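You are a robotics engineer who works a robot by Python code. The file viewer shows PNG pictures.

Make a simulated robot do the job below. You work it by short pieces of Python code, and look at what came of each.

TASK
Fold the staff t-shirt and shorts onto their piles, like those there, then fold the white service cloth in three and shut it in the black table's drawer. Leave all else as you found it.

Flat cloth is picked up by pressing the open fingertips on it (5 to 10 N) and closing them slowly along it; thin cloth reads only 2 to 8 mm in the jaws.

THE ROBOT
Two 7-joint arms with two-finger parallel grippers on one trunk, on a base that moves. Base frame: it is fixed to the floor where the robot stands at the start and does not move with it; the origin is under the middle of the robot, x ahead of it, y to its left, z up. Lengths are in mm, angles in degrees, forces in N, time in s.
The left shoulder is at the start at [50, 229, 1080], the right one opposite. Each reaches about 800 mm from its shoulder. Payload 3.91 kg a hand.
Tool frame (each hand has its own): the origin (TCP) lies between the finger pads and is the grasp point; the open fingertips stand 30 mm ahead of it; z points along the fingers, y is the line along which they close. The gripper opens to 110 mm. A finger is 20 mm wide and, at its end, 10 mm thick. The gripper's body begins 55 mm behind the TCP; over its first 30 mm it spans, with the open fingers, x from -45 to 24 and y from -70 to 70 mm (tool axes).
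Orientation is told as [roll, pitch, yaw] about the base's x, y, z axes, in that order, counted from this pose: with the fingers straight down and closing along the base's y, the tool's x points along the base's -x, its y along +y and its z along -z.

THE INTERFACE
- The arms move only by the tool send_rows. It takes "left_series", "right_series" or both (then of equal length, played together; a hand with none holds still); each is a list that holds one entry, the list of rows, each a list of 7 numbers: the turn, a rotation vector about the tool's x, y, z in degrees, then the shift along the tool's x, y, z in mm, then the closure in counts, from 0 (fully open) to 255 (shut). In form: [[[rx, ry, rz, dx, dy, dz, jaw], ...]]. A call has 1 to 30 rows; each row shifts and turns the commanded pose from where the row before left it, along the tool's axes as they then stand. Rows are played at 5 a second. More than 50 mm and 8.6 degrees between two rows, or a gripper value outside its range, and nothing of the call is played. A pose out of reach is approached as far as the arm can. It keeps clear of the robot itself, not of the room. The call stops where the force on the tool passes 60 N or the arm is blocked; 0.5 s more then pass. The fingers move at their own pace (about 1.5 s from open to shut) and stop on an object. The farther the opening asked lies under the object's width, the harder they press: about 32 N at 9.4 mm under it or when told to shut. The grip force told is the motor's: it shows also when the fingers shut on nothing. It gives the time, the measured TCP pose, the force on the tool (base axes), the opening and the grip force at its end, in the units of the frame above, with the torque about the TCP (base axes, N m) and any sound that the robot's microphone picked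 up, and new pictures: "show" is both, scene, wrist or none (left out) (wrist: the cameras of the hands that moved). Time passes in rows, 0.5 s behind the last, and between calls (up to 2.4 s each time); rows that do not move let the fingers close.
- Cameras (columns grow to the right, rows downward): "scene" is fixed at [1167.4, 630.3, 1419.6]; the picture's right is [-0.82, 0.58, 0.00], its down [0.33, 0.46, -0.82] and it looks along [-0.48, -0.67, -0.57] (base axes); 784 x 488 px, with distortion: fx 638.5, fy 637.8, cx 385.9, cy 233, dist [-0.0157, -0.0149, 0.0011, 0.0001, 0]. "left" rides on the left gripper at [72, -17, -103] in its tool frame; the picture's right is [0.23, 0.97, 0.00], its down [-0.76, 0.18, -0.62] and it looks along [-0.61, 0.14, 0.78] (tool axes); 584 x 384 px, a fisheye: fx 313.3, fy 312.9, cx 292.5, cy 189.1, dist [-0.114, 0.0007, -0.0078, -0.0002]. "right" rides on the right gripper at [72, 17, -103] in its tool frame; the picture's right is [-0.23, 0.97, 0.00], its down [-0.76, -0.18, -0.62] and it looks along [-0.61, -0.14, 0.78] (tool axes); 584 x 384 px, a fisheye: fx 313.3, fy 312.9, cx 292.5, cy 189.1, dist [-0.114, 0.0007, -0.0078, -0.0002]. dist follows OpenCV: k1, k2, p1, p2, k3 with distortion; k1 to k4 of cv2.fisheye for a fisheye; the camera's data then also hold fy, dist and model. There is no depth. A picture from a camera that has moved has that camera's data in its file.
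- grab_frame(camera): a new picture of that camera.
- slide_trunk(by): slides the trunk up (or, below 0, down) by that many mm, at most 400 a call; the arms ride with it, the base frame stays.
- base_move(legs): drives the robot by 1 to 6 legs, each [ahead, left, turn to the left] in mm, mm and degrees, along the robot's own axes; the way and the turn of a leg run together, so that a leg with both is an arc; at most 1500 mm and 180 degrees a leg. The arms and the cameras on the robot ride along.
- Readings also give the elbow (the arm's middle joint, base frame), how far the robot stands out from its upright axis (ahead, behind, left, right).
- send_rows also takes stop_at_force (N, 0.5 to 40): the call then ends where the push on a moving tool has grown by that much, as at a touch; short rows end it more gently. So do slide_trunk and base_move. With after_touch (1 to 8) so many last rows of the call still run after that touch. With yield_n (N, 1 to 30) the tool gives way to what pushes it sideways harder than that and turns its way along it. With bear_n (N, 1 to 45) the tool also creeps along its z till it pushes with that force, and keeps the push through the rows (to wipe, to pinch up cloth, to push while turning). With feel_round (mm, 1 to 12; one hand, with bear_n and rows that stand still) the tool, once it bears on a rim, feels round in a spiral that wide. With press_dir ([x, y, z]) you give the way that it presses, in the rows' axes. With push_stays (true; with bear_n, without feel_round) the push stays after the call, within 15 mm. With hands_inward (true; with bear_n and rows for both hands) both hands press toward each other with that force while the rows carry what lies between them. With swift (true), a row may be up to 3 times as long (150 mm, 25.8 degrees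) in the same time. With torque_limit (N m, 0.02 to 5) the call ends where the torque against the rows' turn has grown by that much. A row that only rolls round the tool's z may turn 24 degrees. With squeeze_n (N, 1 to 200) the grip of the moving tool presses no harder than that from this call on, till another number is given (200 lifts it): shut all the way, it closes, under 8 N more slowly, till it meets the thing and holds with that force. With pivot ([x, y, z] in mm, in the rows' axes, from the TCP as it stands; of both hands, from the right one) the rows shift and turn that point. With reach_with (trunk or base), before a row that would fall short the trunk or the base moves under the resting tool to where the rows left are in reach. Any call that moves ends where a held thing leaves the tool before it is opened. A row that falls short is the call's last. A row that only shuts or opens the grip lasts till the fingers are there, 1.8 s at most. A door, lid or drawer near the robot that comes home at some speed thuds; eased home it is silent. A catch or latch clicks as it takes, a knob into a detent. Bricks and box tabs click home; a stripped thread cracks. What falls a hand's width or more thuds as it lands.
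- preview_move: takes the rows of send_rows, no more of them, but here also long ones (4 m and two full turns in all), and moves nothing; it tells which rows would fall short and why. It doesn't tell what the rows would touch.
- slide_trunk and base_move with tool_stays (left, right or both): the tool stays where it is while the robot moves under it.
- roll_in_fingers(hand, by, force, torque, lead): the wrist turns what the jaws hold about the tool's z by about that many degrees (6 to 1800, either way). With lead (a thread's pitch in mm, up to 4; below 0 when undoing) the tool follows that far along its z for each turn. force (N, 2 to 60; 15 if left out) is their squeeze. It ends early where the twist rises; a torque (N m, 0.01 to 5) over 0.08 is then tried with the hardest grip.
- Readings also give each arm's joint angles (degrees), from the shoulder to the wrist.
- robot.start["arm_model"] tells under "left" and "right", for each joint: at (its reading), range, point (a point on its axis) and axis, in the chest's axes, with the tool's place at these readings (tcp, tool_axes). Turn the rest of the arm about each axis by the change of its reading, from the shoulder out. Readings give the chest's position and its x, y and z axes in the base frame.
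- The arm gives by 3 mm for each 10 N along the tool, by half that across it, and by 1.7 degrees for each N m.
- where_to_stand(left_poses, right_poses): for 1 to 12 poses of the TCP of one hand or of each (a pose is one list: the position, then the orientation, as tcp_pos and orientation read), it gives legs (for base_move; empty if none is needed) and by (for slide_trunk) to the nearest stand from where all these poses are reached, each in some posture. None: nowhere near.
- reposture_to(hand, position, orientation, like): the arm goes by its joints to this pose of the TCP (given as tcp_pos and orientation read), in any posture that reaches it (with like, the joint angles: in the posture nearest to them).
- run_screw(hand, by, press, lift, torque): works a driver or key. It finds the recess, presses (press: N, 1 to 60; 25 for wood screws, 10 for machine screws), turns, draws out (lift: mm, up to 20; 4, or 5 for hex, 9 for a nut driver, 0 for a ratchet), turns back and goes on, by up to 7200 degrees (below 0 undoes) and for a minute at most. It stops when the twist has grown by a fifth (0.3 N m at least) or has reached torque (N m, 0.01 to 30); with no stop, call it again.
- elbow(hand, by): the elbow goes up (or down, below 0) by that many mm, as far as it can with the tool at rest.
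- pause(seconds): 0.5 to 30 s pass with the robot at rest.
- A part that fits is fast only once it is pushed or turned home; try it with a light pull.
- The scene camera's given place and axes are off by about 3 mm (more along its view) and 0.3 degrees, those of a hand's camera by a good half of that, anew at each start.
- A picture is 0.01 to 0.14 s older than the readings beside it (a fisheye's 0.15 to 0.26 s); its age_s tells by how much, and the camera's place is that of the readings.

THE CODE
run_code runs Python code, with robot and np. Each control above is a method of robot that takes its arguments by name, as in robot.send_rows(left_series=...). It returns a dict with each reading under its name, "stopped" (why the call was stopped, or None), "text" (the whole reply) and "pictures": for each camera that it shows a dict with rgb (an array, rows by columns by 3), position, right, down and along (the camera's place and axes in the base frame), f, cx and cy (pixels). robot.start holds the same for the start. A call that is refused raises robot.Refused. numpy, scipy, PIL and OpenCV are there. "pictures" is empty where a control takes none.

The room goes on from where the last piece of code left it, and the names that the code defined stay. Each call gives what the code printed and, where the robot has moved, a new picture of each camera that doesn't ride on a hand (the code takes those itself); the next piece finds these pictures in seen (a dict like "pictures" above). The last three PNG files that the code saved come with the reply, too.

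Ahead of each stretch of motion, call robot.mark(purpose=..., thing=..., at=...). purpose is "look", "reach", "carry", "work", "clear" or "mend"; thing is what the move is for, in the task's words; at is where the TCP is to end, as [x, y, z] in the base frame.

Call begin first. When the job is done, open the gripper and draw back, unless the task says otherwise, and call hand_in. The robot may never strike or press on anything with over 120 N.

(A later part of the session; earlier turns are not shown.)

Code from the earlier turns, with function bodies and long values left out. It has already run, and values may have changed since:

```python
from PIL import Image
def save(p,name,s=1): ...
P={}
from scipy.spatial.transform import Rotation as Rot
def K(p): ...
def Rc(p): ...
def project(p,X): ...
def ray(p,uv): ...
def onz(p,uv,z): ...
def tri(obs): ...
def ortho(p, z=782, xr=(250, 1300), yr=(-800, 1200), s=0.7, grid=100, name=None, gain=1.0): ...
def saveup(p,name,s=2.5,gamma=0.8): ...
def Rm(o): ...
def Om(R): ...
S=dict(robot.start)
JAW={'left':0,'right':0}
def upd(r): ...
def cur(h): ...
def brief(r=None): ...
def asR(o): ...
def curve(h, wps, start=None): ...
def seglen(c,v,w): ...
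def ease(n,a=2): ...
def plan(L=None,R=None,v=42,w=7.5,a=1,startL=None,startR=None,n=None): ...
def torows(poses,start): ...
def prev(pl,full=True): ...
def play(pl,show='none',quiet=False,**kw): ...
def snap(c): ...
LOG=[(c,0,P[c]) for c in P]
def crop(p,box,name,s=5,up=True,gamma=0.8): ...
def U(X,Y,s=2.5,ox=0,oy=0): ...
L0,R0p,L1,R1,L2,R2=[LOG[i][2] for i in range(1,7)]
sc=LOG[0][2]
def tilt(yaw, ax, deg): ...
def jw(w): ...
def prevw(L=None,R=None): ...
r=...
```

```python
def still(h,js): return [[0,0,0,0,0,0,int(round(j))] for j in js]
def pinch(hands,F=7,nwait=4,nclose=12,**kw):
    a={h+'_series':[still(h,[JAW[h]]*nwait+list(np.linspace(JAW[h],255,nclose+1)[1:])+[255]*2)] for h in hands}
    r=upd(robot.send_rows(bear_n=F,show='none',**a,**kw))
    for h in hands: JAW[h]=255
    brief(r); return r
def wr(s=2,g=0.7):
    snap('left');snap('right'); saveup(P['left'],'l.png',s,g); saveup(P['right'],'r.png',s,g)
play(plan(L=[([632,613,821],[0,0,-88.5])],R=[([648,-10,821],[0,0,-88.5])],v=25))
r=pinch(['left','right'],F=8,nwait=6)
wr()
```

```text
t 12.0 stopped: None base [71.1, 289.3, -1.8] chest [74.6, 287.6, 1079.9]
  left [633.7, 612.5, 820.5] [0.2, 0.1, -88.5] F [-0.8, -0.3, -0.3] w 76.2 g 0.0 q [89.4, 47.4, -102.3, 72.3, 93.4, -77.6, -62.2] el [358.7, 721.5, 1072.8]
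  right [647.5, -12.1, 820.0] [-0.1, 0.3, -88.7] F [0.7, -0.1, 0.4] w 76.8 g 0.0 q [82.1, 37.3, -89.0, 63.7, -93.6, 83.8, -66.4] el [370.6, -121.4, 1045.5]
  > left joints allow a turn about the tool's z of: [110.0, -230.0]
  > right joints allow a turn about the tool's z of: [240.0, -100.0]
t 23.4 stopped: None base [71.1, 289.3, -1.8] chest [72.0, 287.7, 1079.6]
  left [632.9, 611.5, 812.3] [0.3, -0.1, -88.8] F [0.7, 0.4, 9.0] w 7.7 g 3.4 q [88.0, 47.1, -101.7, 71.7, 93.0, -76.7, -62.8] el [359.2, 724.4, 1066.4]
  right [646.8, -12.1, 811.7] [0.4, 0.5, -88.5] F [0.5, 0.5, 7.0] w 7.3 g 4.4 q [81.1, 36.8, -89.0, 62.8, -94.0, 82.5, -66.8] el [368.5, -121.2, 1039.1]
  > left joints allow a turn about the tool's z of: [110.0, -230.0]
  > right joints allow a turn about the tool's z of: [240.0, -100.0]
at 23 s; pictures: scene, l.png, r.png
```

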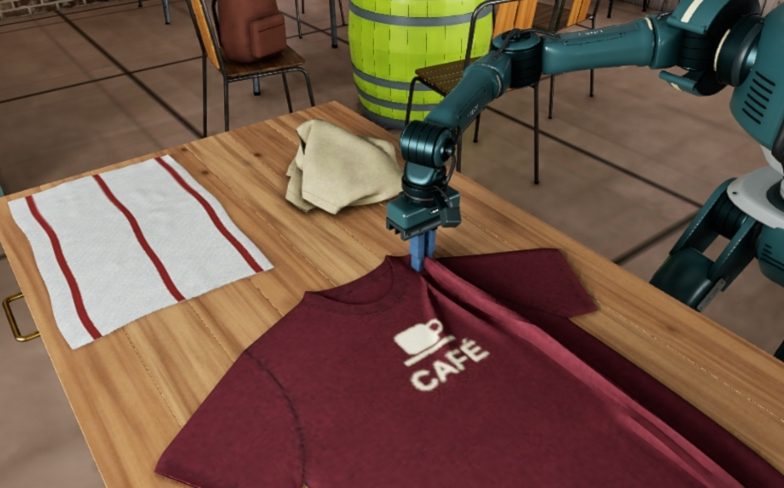

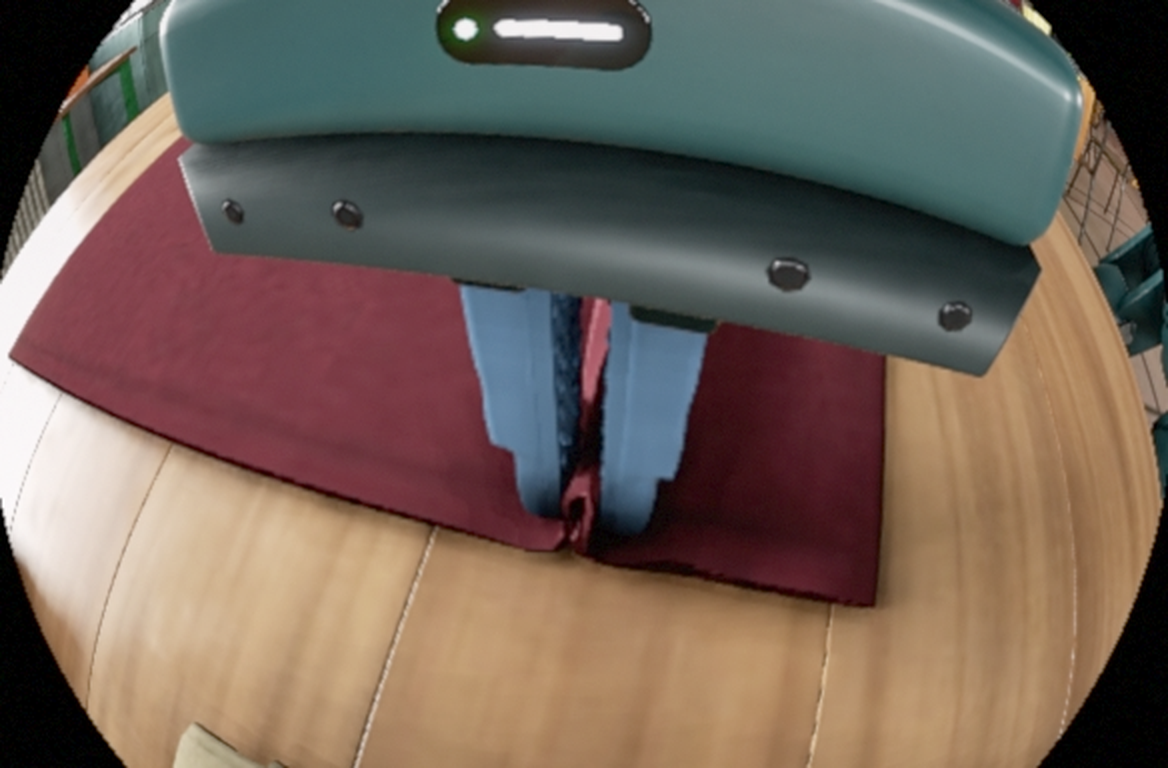

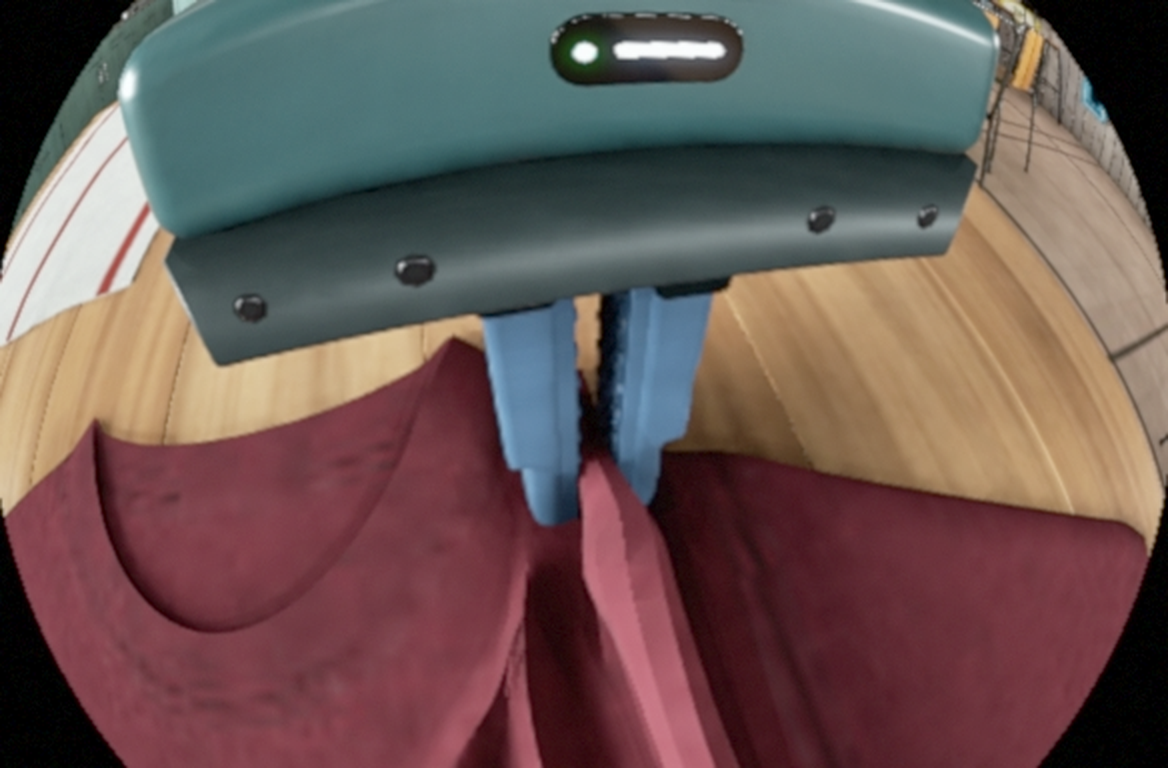

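```python
robot.mark(purpose="work",thing="staff t-shirt",at=[685,615,1055])
play(plan(L=[([640,613,880],None),([685,616,1055],tilt(-88.5,0,10))],R=[([656,-12,880],None),([701,-13,1055],tilt(-88.5,0,10))],v=28,a=2))
wr()
```

```text
t 26.1 stopped: None base [71.0, 289.3, -1.8] chest [74.6, 288.2, 1078.6]
  left [686.2, 617.4, 1052.0] [9.8, -0.2, -88.2] F [-0.2, -0.5, -0.7] w 4.5 g 32.1 q [109.3, 39.7, -95.0, 56.6, 95.1, -95.1, -69.8] el [373.2, 689.9, 1159.7]
  right [702.5, -12.5, 1049.1] [9.7, -0.6, -88.5] F [0.2, 0.2, 0.0] w 3.6 g 31.9 q [103.5, 26.9, -83.7, 44.4, -93.5, 98.1, -75.7] el [390.6, -72.0, 1147.9]
  > left joints allow a turn about the tool's z of: [100.0, -240.0]
  > right joints allow a turn about the tool's z of: [250.0, -90.0]
at 26 s; pictures: scene, l.png, r.png
```

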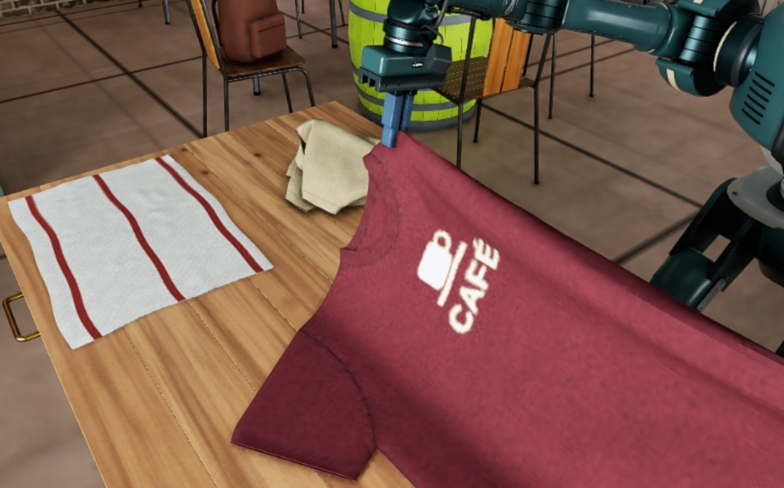

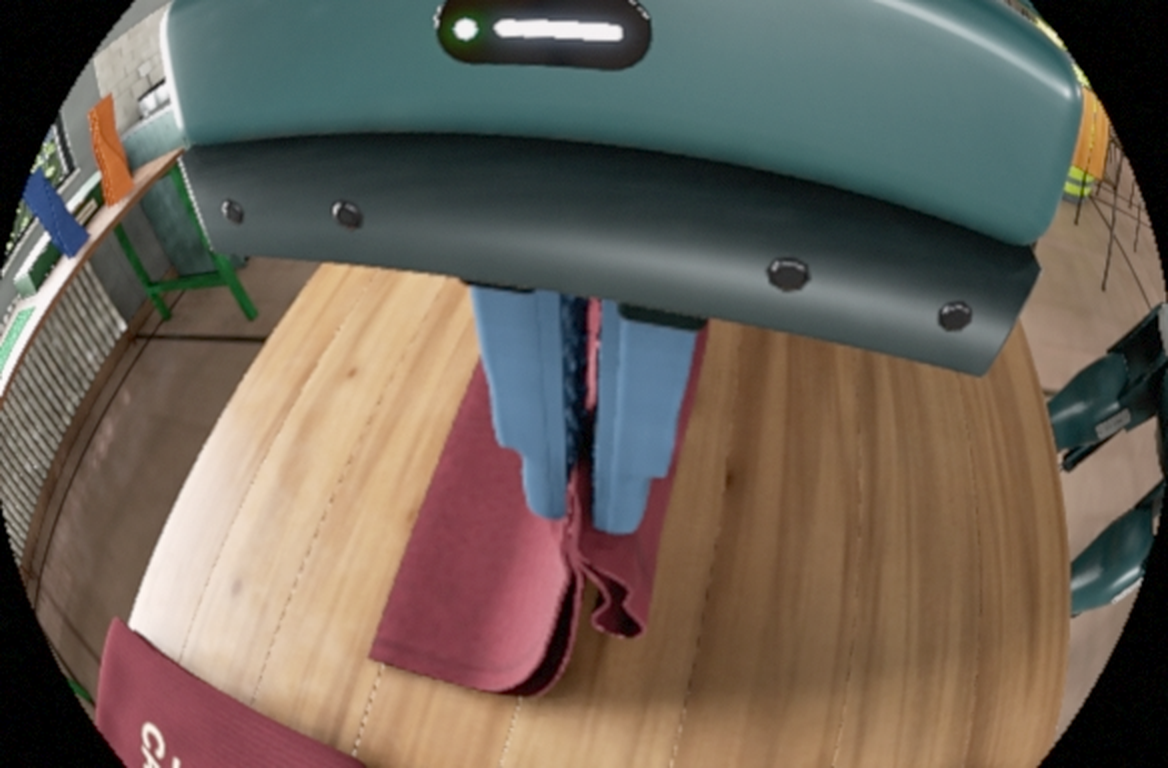

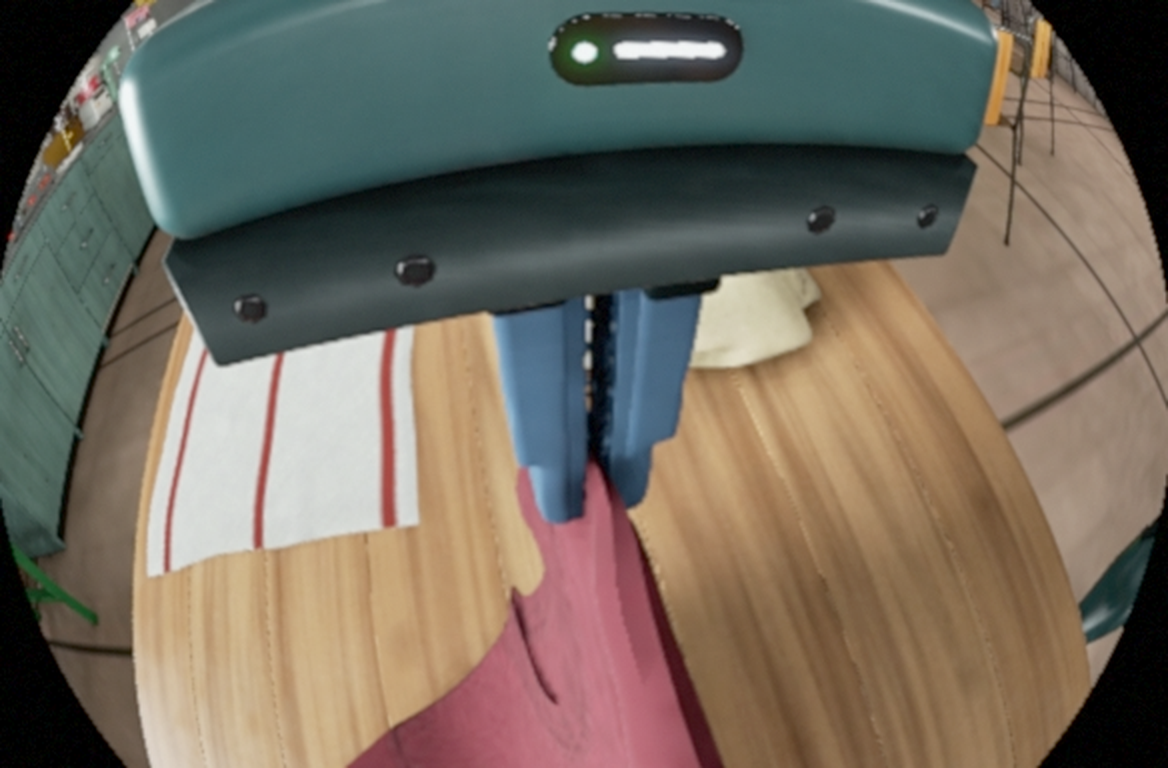

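```python
TZ=780.
def tip(x,y,h,R,j=None):  # waypoint from the fingertips' place (h over the table)
    return (np.array([x,y,TZ+h])-30*R[:,2],R,j)
T=lambda d: tilt(-88.5,0,d)
robot.mark(purpose="work",thing="staff t-shirt",at=[435,610,815])
Lw=[tip(640,615,160,T(25)),tip(574,614,90,T(38)),tip(496,612,45,T(40))]
Rw=[tip(656,-14,160,T(25)),tip(590,-16,90,T(38)),tip(512,-18,45,T(40))]
pl=plan(L=Lw,R=Rw,v=22,a=2); rr=prev(pl)
if 'every row' in rr['text']:
    play(pl); wr()
```

```text
every row is in reach
t 29.8 stopped: None base [71.1, 289.3, -1.8] chest [74.6, 288.2, 1079.0]
  left [477.0, 610.9, 846.9] [40.1, -0.8, -88.9] F [-0.1, -0.7, 0.4] w 4.5 g 32.3 q [85.7, 89.8, -107.4, 137.5, 35.6, -54.6, -20.4] el [157.4, 822.1, 1071.2]
  right [493.3, -15.4, 848.6] [39.9, -0.9, -89.0] F [0.8, 0.8, 0.3] w 3.4 g 31.8 q [74.2, 78.8, -92.9, 133.5, -142.6, 59.3, -22.6] el [186.5, -244.9, 1056.9]
  > left joints allow a turn about the tool's z of: [150.0, -190.0]
  > right joints allow a turn about the tool's z of: [200.0, -150.0]
at 30 s; pictures: scene, l.png, r.png
```

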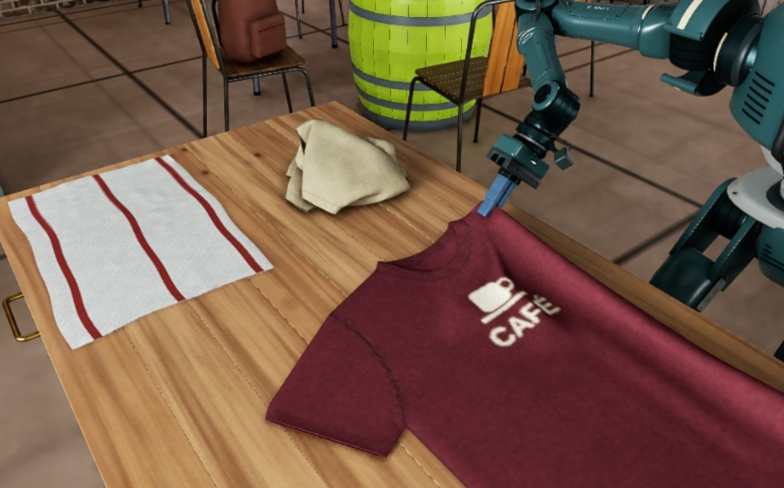

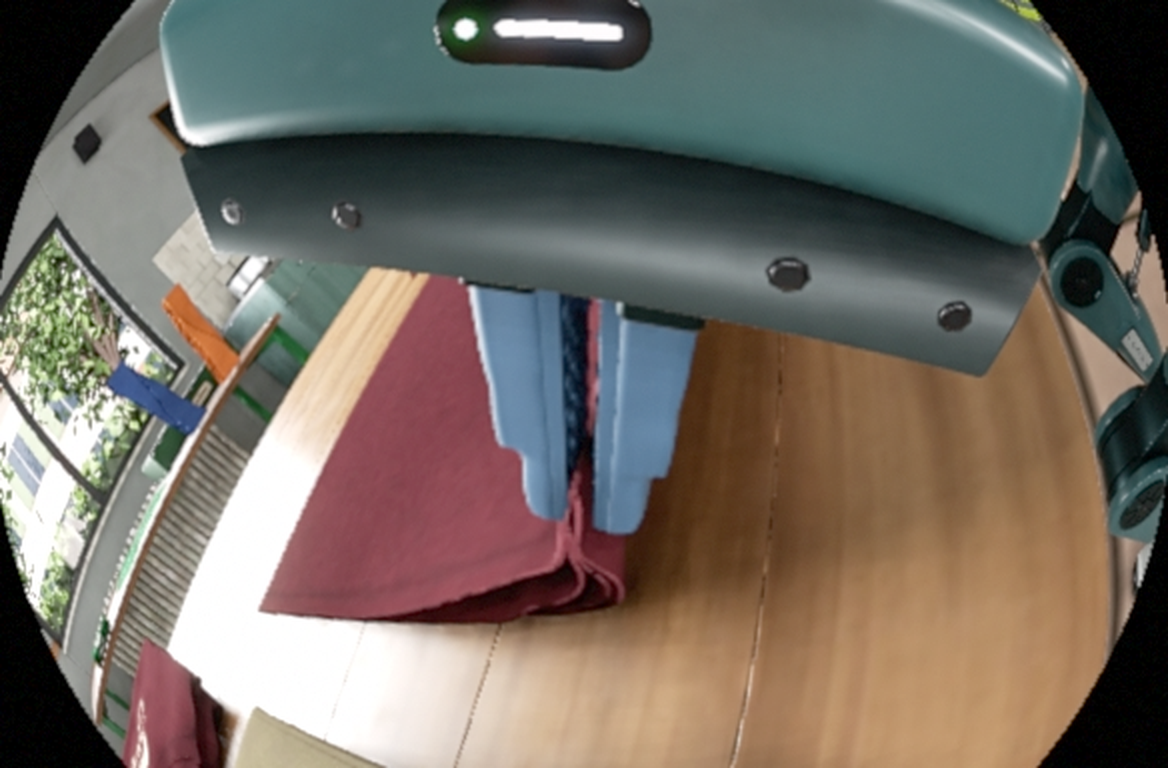

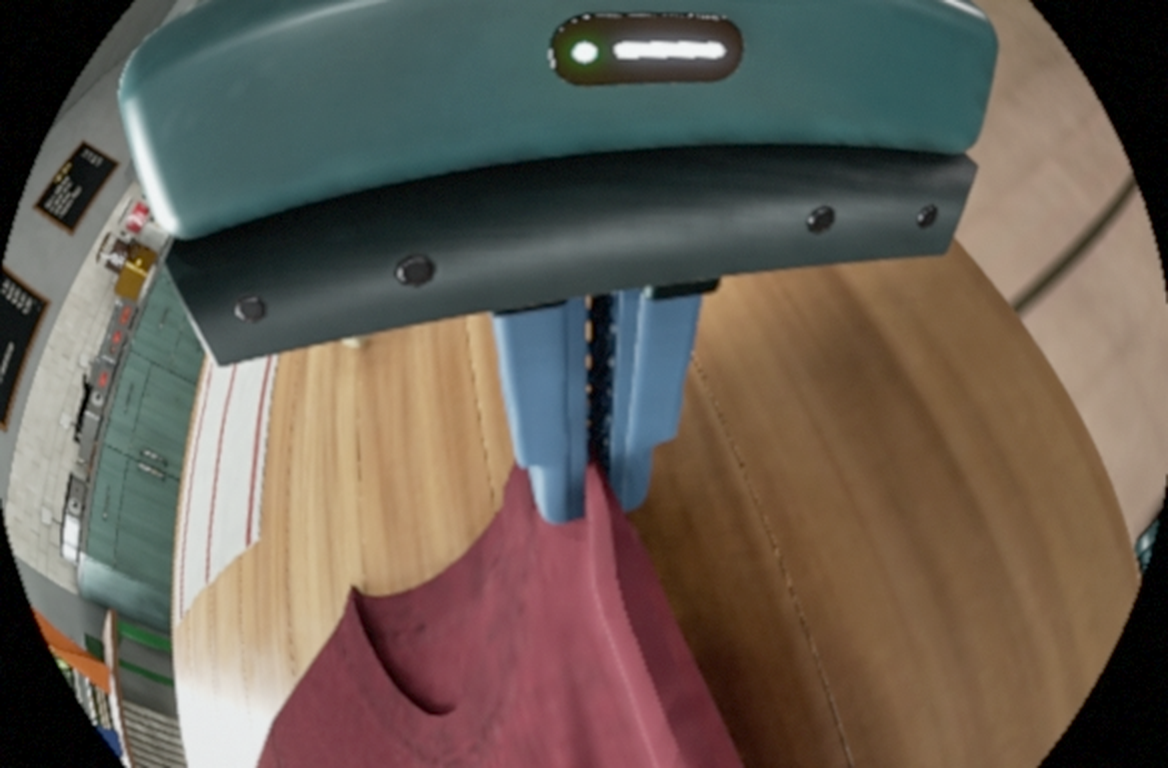

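```python
pl=plan(L=[tip(462,611,22,T(42)),tip(436,610,14,T(42))],R=[tip(478,-19,22,T(42)),tip(452,-20,14,T(42))],v=16,a=1); rr=prev(pl)
play(pl)
robot.mark(purpose="clear",thing="staff t-shirt",at=[385,610,880])
pl=plan(L=[tip(428,610,21,T(42),jw(24)),tip(405,610,28,T(42),jw(26)),tip(395,610,80,T(30),jw(40))],R=[tip(444,-20,21,T(42),jw(24)),tip(421,-20,28,T(42),jw(26)),tip(411,-20,80,T(30),jw(40))],v=12,a=1); rr=prev(pl)
```

```text
left hand would fall short: row 6 (row 6: joint 4 at its end (1 is at the shoulder); short by 7.0 mm and 0.0 degrees; the last pose is in reach with the trunk moved by 50.0 mm; with reach_with the robot looks for a place from which the rows are in reach)
t 31.5 stopped: None base [71.1, 289.3, -1.8] chest [74.5, 288.2, 1079.0]
  left [423.2, 610.3, 817.2] [41.8, -1.3, -89.0] F [0.6, -1.0, -0.4] w 4.5 g 32.1 q [78.1, 96.6, -113.5, 143.8, 16.8, -50.3, -11.0] el [118.1, 824.0, 1075.9]
  right [431.2, -21.1, 817.1] [41.8, -0.8, -89.0] F [0.6, 1.4, 0.5] w 3.4 g 31.9 q [64.8, 86.8, -97.5, 141.9, -160.9, 55.1, -12.9] el [142.9, -253.3, 1059.5]
  > left hand out of reach, approached as far as the arm can: row 6 (row 6: joint 4 at its end (1 is at the shoulder); short by 8.0 mm and 0.0 degrees)
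  > left joints allow a turn about the tool's z of: [160.0, -190.0]
  > right joints allow a turn about the tool's z of: [180.0, -160.0]
left hand would fall short: row 1, 2, 3, 4, 5, 6, 7, 8, 9 (row 1: joint 4 at its end (1 is at the shoulder); short by 5.0 mm and 0.0 degrees; the last pose is in reach with the trunk moved by 150.0 mm; with reach_with the robot looks for a place from which the rows are in reach)
right hand would fall short: row 3, 4, 5, 7, 8, 9 (row 3: joint 4 at its end (1 is at the shoulder); short by 10.0 mm and 0.0 degrees; the last pose is in reach with the trunk moved by 100.0 mm; with reach_with the robot looks for a place from which the rows are in reach)
at 32 s; pictures: scene
```

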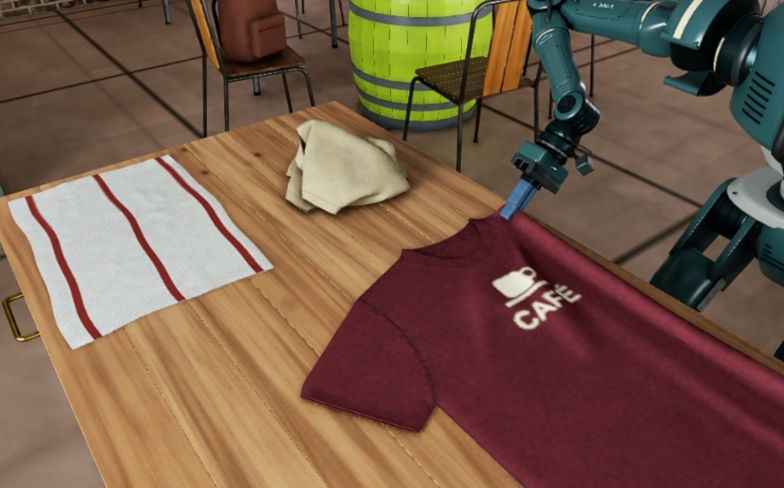

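```python
robot.mark(purpose="clear",thing="staff t-shirt",at=[520,655,950])
Lw=[tip(441,613,21,T(40),jw(24)),tip(436,650,24,T(37),jw(26)),tip(470,660,80,T(20),jw(50)),([560,650,960],T(0),jw(70))]
Rw=[tip(450,-24,21,T(40),jw(24)),tip(447,-66,24,T(37),jw(26)),tip(480,-72,80,T(20),jw(50)),([575,-60,960],T(0),jw(70))]
p1=plan(L=Lw[:2],R=Rw[:2],v=10,a=0)
p2=plan(L=Lw[2:],R=Rw[2:],v=35,a=1,startL=p1['left'][-1],startR=p1['right'][-1])
pl={h:p1[h]+p2[h] for h in p1}; rr=prev(pl)
if 'every row' in rr['text']:
    play(pl); wr()
    ortho(snap('scene'),z=786,xr=(350,1100),yr=(-150,650),s=1.5,grid=50,name='o.png',gain=1.5)
```

```text
every row is in reach
t 34.6 stopped: None base [71.0, 289.3, -1.8] chest [73.2, 286.1, 1078.0]
  left [559.4, 652.3, 960.0] [0.0, 0.3, -88.6] F [0.4, 1.4, -0.4] w 70.3 g 0.0 q [98.2, 63.5, -88.2, 91.2, 93.6, -99.2, -59.1] el [293.1, 777.1, 1101.7]
  right [574.5, -60.4, 959.9] [0.0, -0.1, -88.1] F [-0.4, 0.3, -0.6] w 72.6 g 0.1 q [92.6, 53.9, -80.7, 84.7, -89.7, 101.5, -62.5] el [310.2, -186.6, 1087.9]
  > left joints allow a turn about the tool's z of: [110.0, -230.0]
  > right joints allow a turn about the tool's z of: [230.0, -110.0]
at 35 s; pictures: scene, l.png, r.png, o.png
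```

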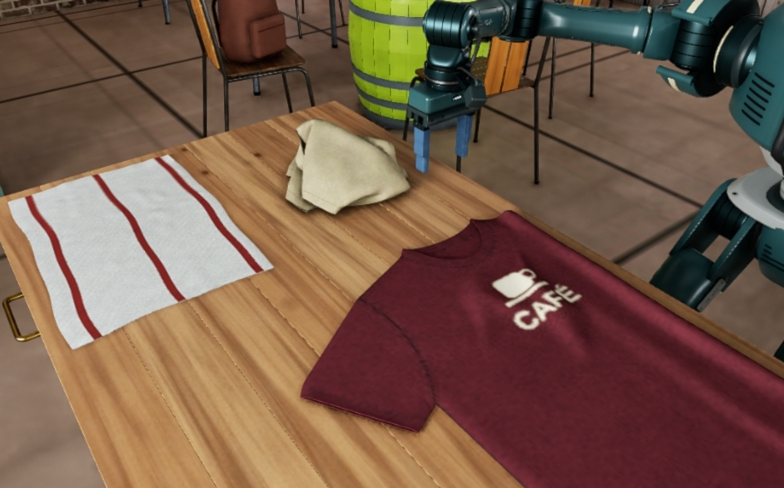

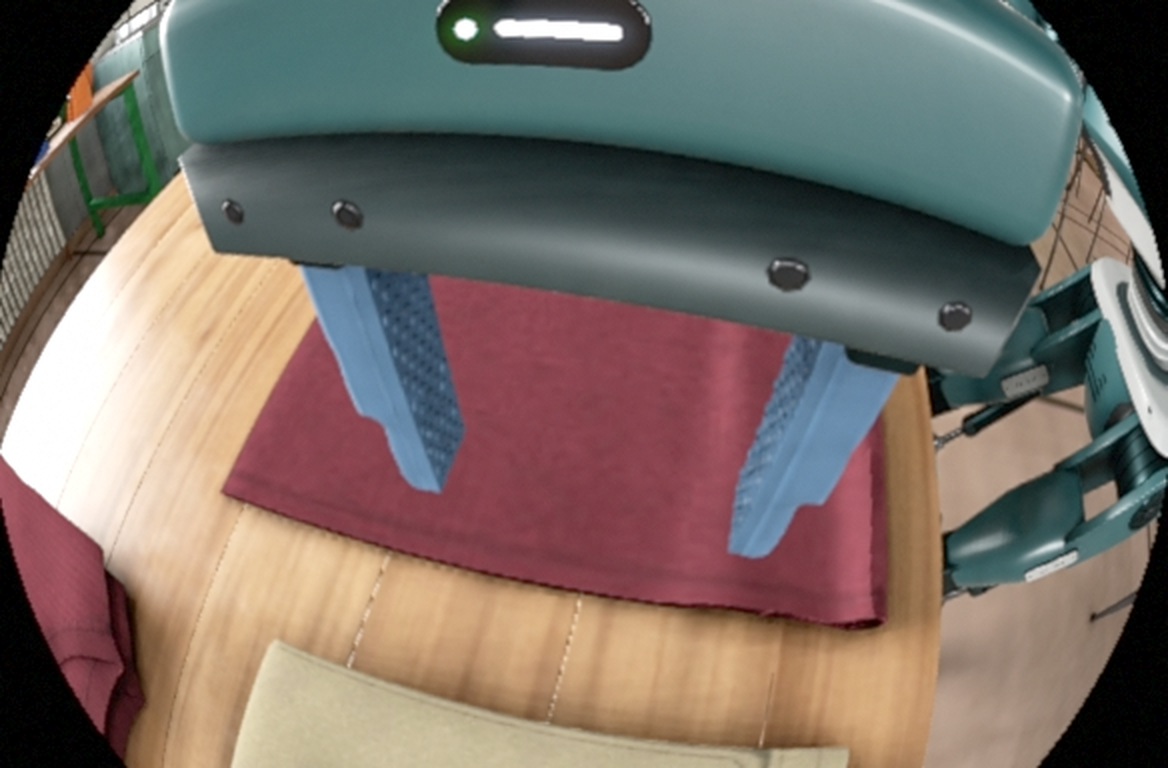

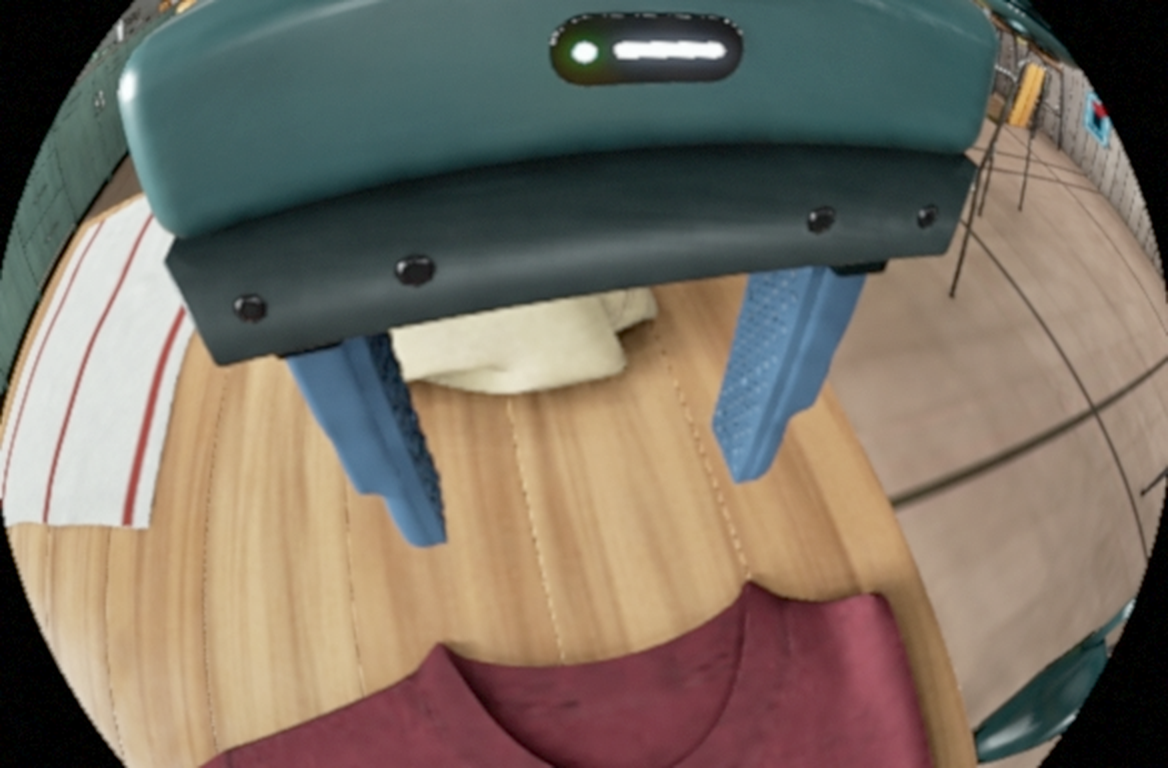

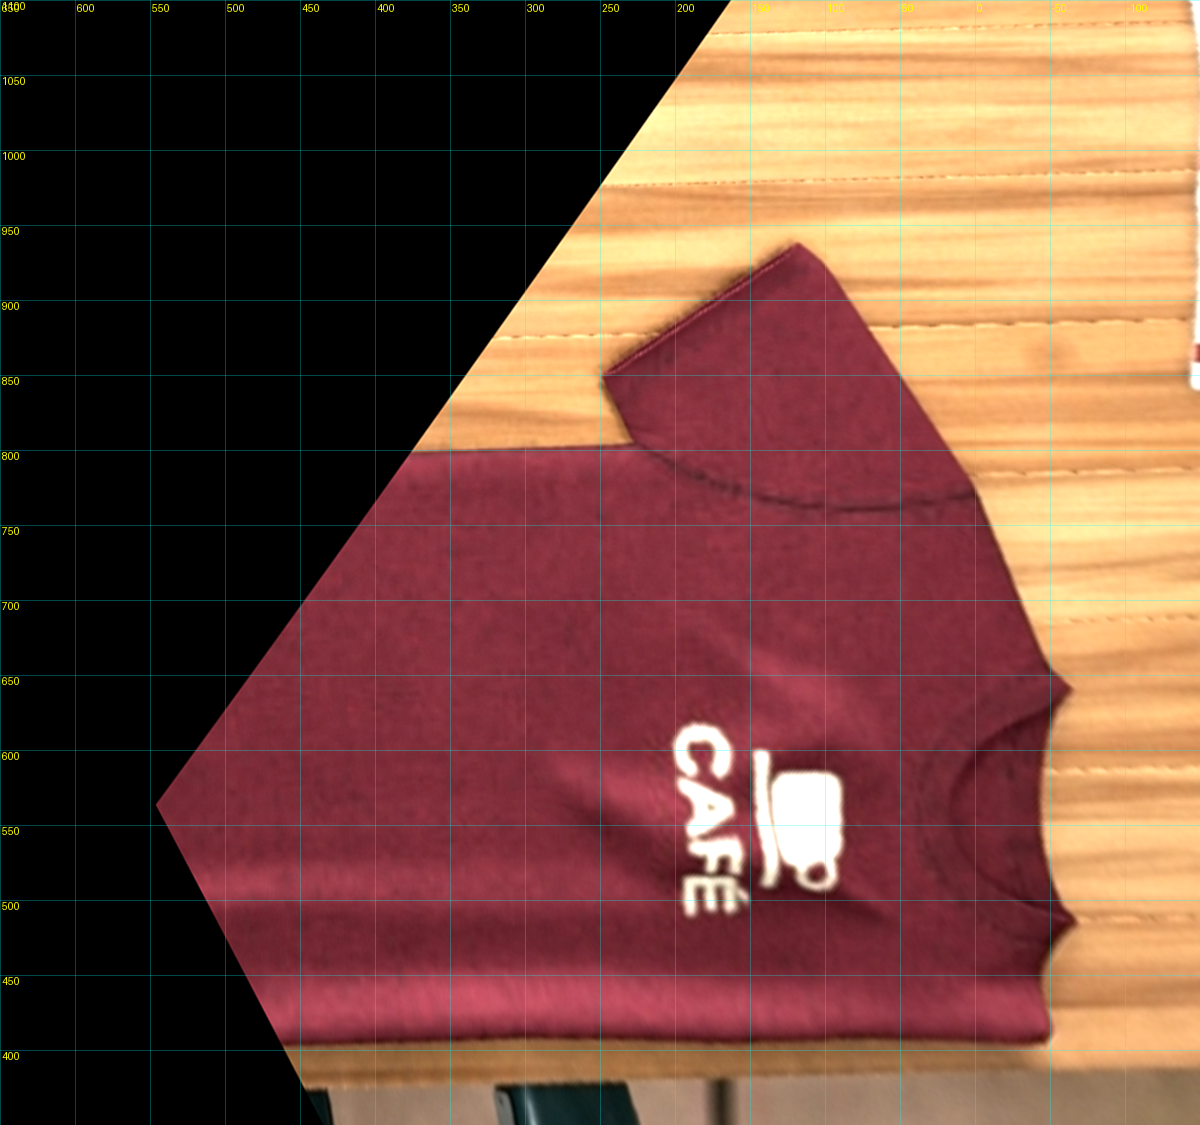

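```python
ortho(P['left'],z=785,xr=(350,900),yr=(400,750),s=2,grid=50,name='a.png',gain=1.3)
ortho(P['right'],z=785,xr=(350,900),yr=(-350,50),s=2,grid=50,name='b.png',gain=1.3)
ortho(L2,z=815,xr=(740,1200),yr=(680,1050),s=2,grid=50,name='c.png',gain=1.3)
```

```text
at 35 s; pictures: a.png, b.png, c.png
```

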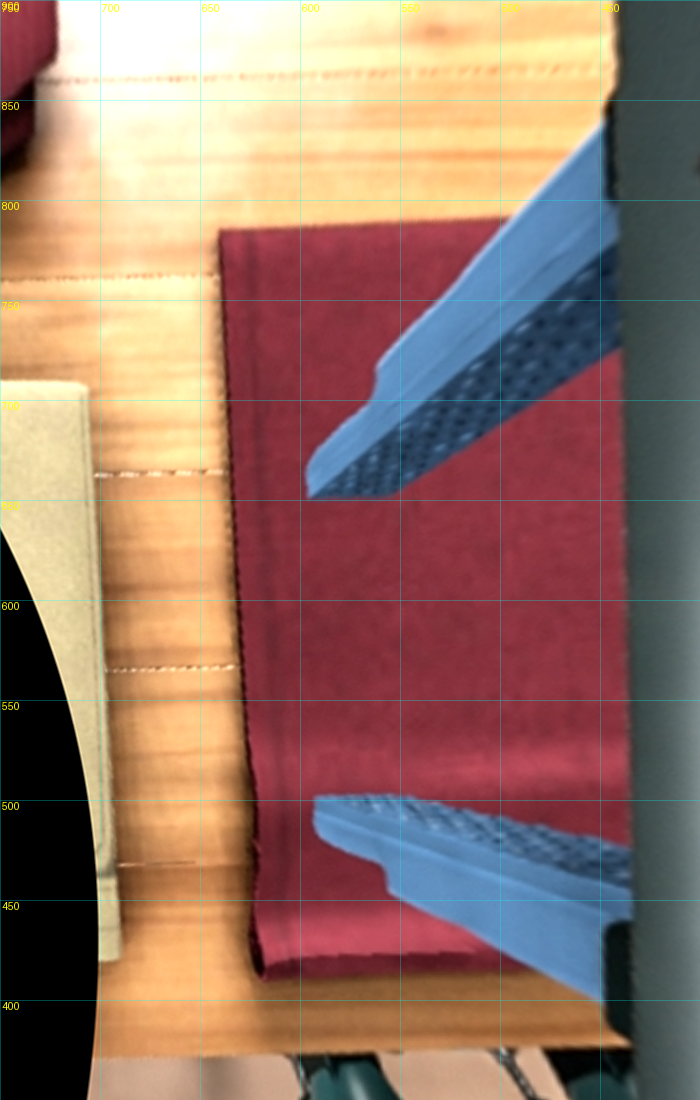

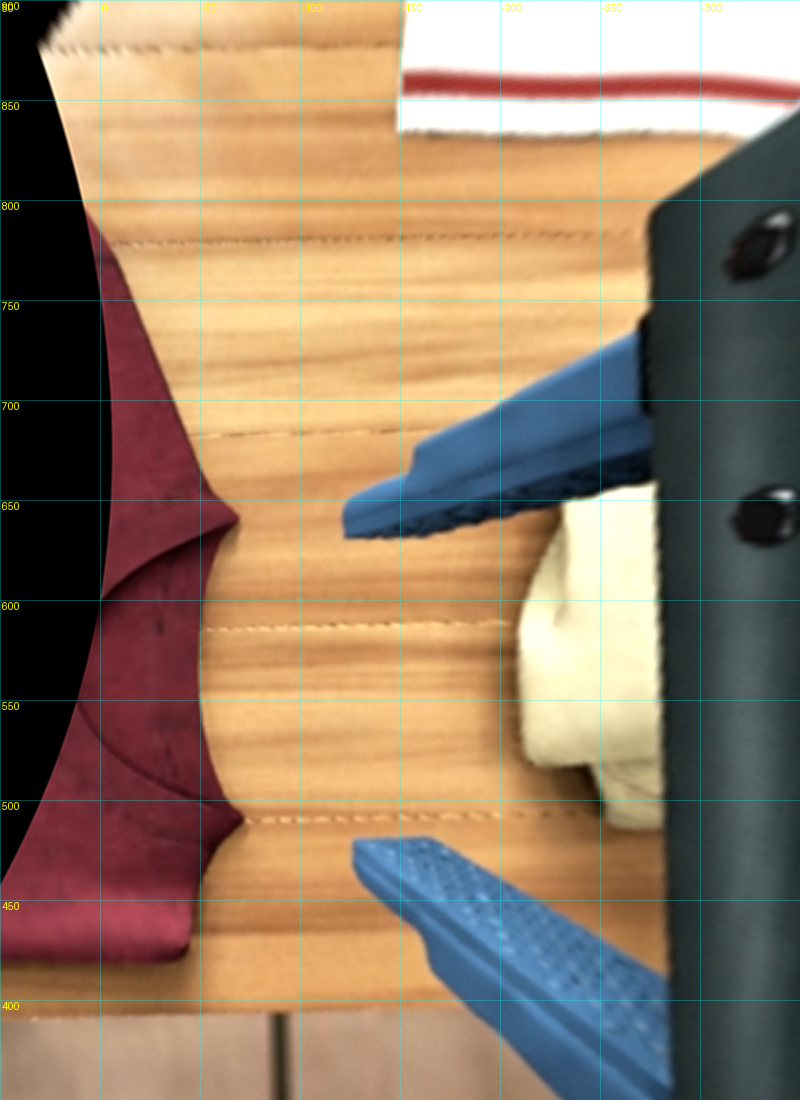

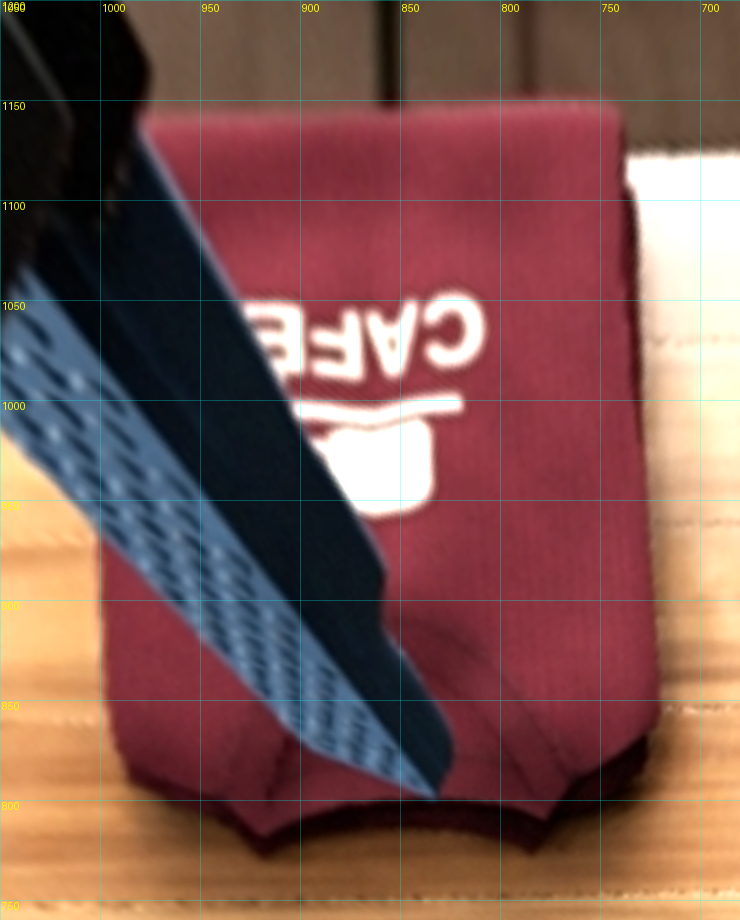

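```python
def goto(x,y,hd,**kw):
    bx,by,bh=S['robot x, y, heading']; a=np.radians(bh); d=np.array([x-bx,y-by])
    t=(hd-bh+180)%360-180
    return [float(d@[np.cos(a),np.sin(a)]),float(d@[-np.sin(a),np.cos(a)]),float(t)]
robot.mark(purpose="reach",thing="staff t-shirt",at=[680,617,820])
r=upd(robot.base_move(legs=[goto(190,285,-1.8)])); brief(r)
B=lambda d: tilt(-88.5,180,d)
r=prevw(L=[([680,617,815],T(0)),tip(630,617,130,T(0)),tip(520,617,215,T(0)),tip(450,617,238,B(5)),tip(500,617,160,B(22)),tip(570,617,85,B(35)),tip(652,617,14,B(38)),tip(660,657,24,B(36))],
      R=[([694,-10,815],T(0)),tip(644,-12,130,T(0)),tip(534,-14,215,T(0)),tip(464,-14,238,B(5)),tip(514,-14,160,B(22)),tip(584,-14,85,B(35)),tip(666,-14,14,B(38)),tip(670,-60,24,B(36))])
```

```text
t 36.1 stopped: None base [192.5, 282.3, -1.7] chest [191.7, 283.5, 1077.6]
  left [678.3, 647.8, 958.8] [0.1, 0.3, -88.6] F [0.1, 1.3, -0.4] w 70.3 g 0.0 q [98.2, 63.5, -88.2, 91.2, 93.6, -99.1, -59.0] el [409.0, 774.3, 1102.3]
  right [694.5, -63.5, 958.1] [0.1, -0.1, -88.1] F [-0.1, 0.3, -0.1] w 69.6 g 0.0 q [92.5, 53.9, -80.7, 84.7, -89.8, 101.4, -62.5] el [424.8, -191.3, 1091.6]
every row is in reach
at 36 s; pictures: scene
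```

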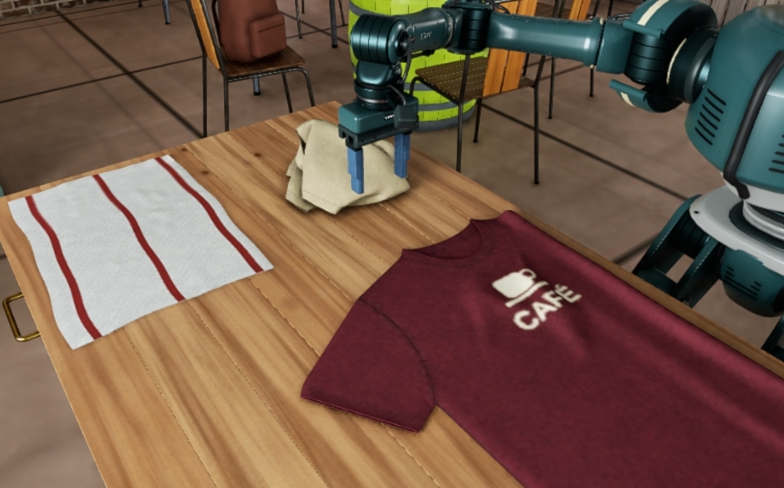

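```python
def pinch2(shift,F=8,nwait=4,nclose=11,**kw):
    # shift: {hand: base-frame shift of the TCP while the fingers close}
    a={}
    for h,d in shift.items():
        R=cur(h)[1]; dl=R.T@np.array(d,float)/nclose; dl[2]=0
        a[h+'_series']=[still(h,[JAW[h]]*nwait)+[[0,0,0,*map(float,dl),int(round(j))] for j in np.linspace(JAW[h],255,nclose+1)[1:]]+still(h,[255]*2)]
    r=upd(robot.send_rows(bear_n=F,show='none',**a,**kw))
    for h in shift: JAW[h]=255
    brief(r); return r
play(plan(L=[([680,622,870],T(0),jw(76)),([680,617,818],T(0))],R=[([694,-18,870],T(0),jw(76)),([694,-10,818],T(0))],v=32))
r=pinch2({'left':[-35,0,0],'right':[-35,0,0]})
wr()
```

```text
t 37.9 stopped: None base [192.3, 284.2, -1.6] chest [192.0, 283.5, 1077.7]
  left [679.7, 615.9, 819.2] [0.1, -0.2, -88.8] F [0.8, 1.1, 0.0] w 75.6 g 0.0 q [83.7, 60.8, -94.0, 93.4, 86.5, -80.6, -54.1] el [425.7, 766.7, 1057.0]
  right [694.9, -9.5, 819.1] [0.1, 0.0, -88.6] F [0.6, -0.6, -0.1] w 75.6 g 0.1 q [78.3, 49.2, -85.4, 87.9, -97.6, 85.5, -54.2] el [443.2, -176.7, 1035.1]
  > left joints allow a turn about the tool's z of: [110.0, -220.0]
  > right joints allow a turn about the tool's z of: [230.0, -110.0]
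t 41.5 stopped: None base [192.3, 284.2, -1.6] chest [191.2, 283.6, 1077.8]
  left [645.9, 616.0, 812.1] [0.5, -0.3, -88.6] F [2.4, 0.3, 8.8] w 7.9 g 4.1 q [82.1, 65.9, -93.8, 101.7, 84.4, -79.3, -50.6] el [400.5, 781.7, 1055.6]
  right [660.8, -9.0, 813.1] [0.5, -0.1, -88.5] F [2.7, 0.5, 8.4] w 7.6 g 4.7 q [76.5, 54.1, -85.5, 97.0, -99.0, 84.2, -50.1] el [422.1, -193.7, 1031.8]
  > left joints allow a turn about the tool's z of: [120.0, -220.0]
  > right joints allow a turn about the tool's z of: [220.0, -120.0]
at 42 s; pictures: scene, l.png, r.png
```

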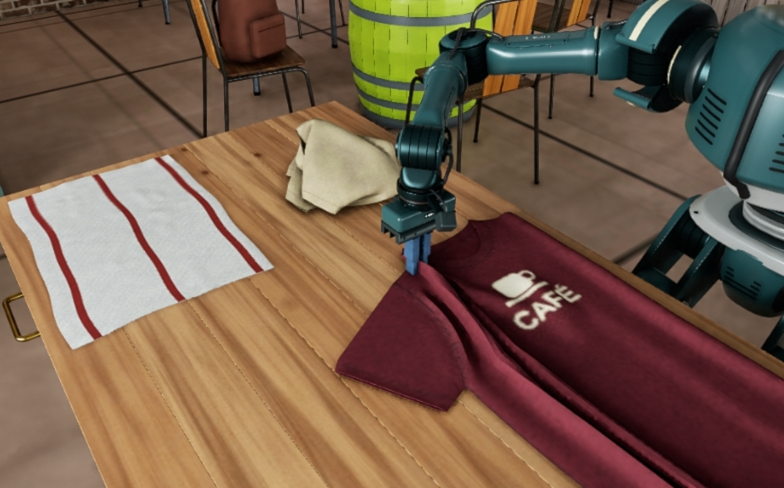

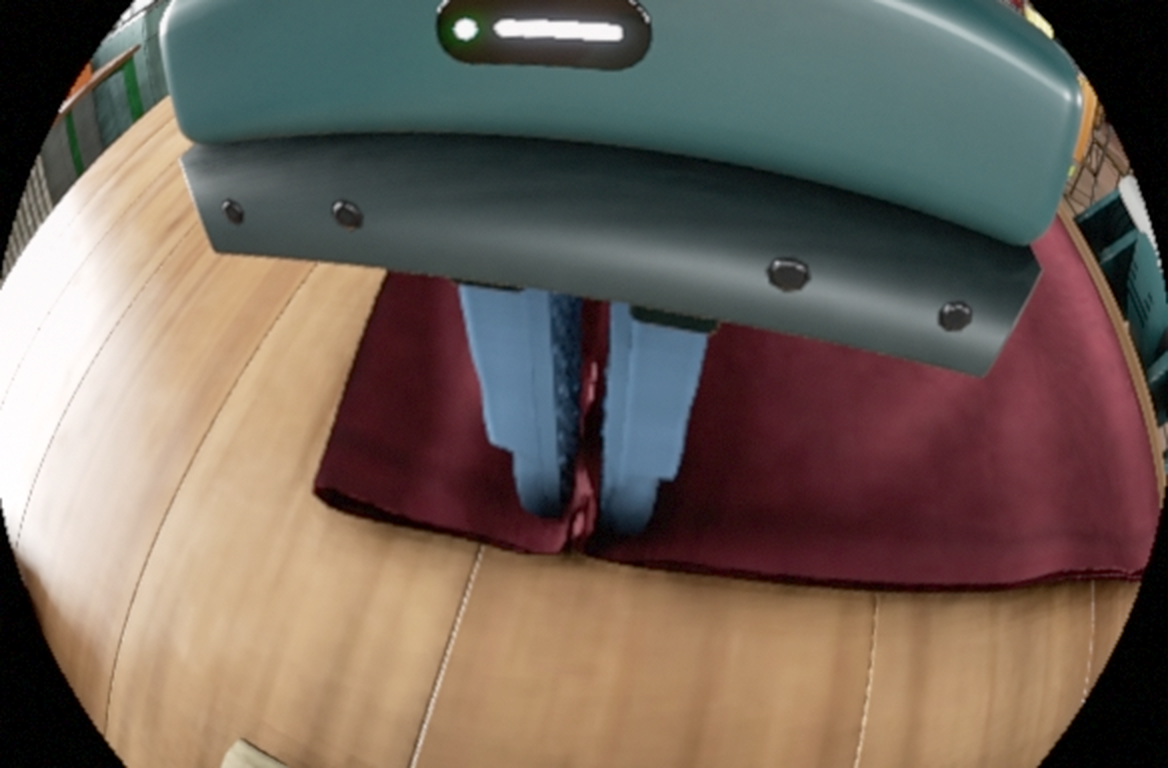

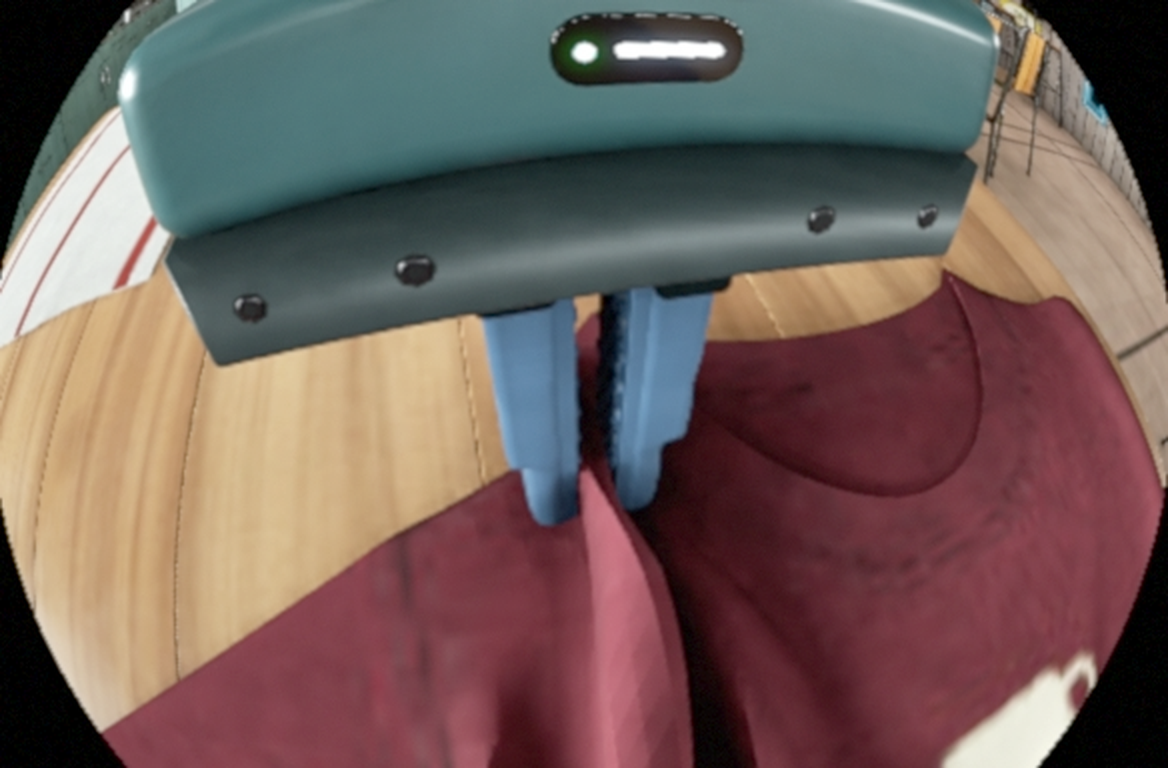

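```python
robot.mark(purpose="work",thing="staff t-shirt",at=[440,617,1050])
arc=[(655,35),(632,100),(572,182),(502,223),(450,238)]
pl=plan(L=[tip(x-12,617+i*.7,h,T(0)) for i,(x,h) in enumerate(arc)],R=[tip(x,-10-i*1.2,h,T(0)) for i,(x,h) in enumerate(arc)],v=24,a=2); rr=prev(pl)
if 'every row' in rr['text']:
    play(pl); wr()
```

```text
left hand would fall short: row 16, 17 (row 16: joint 1, 6 at its end (1 is at the shoulder); short by 4.0 mm and 0.0 degrees; another posture of the arm reaches the last pose; with reach_with the robot looks for a place from which the rows are in reach)
at 42 s; pictures: scene
```

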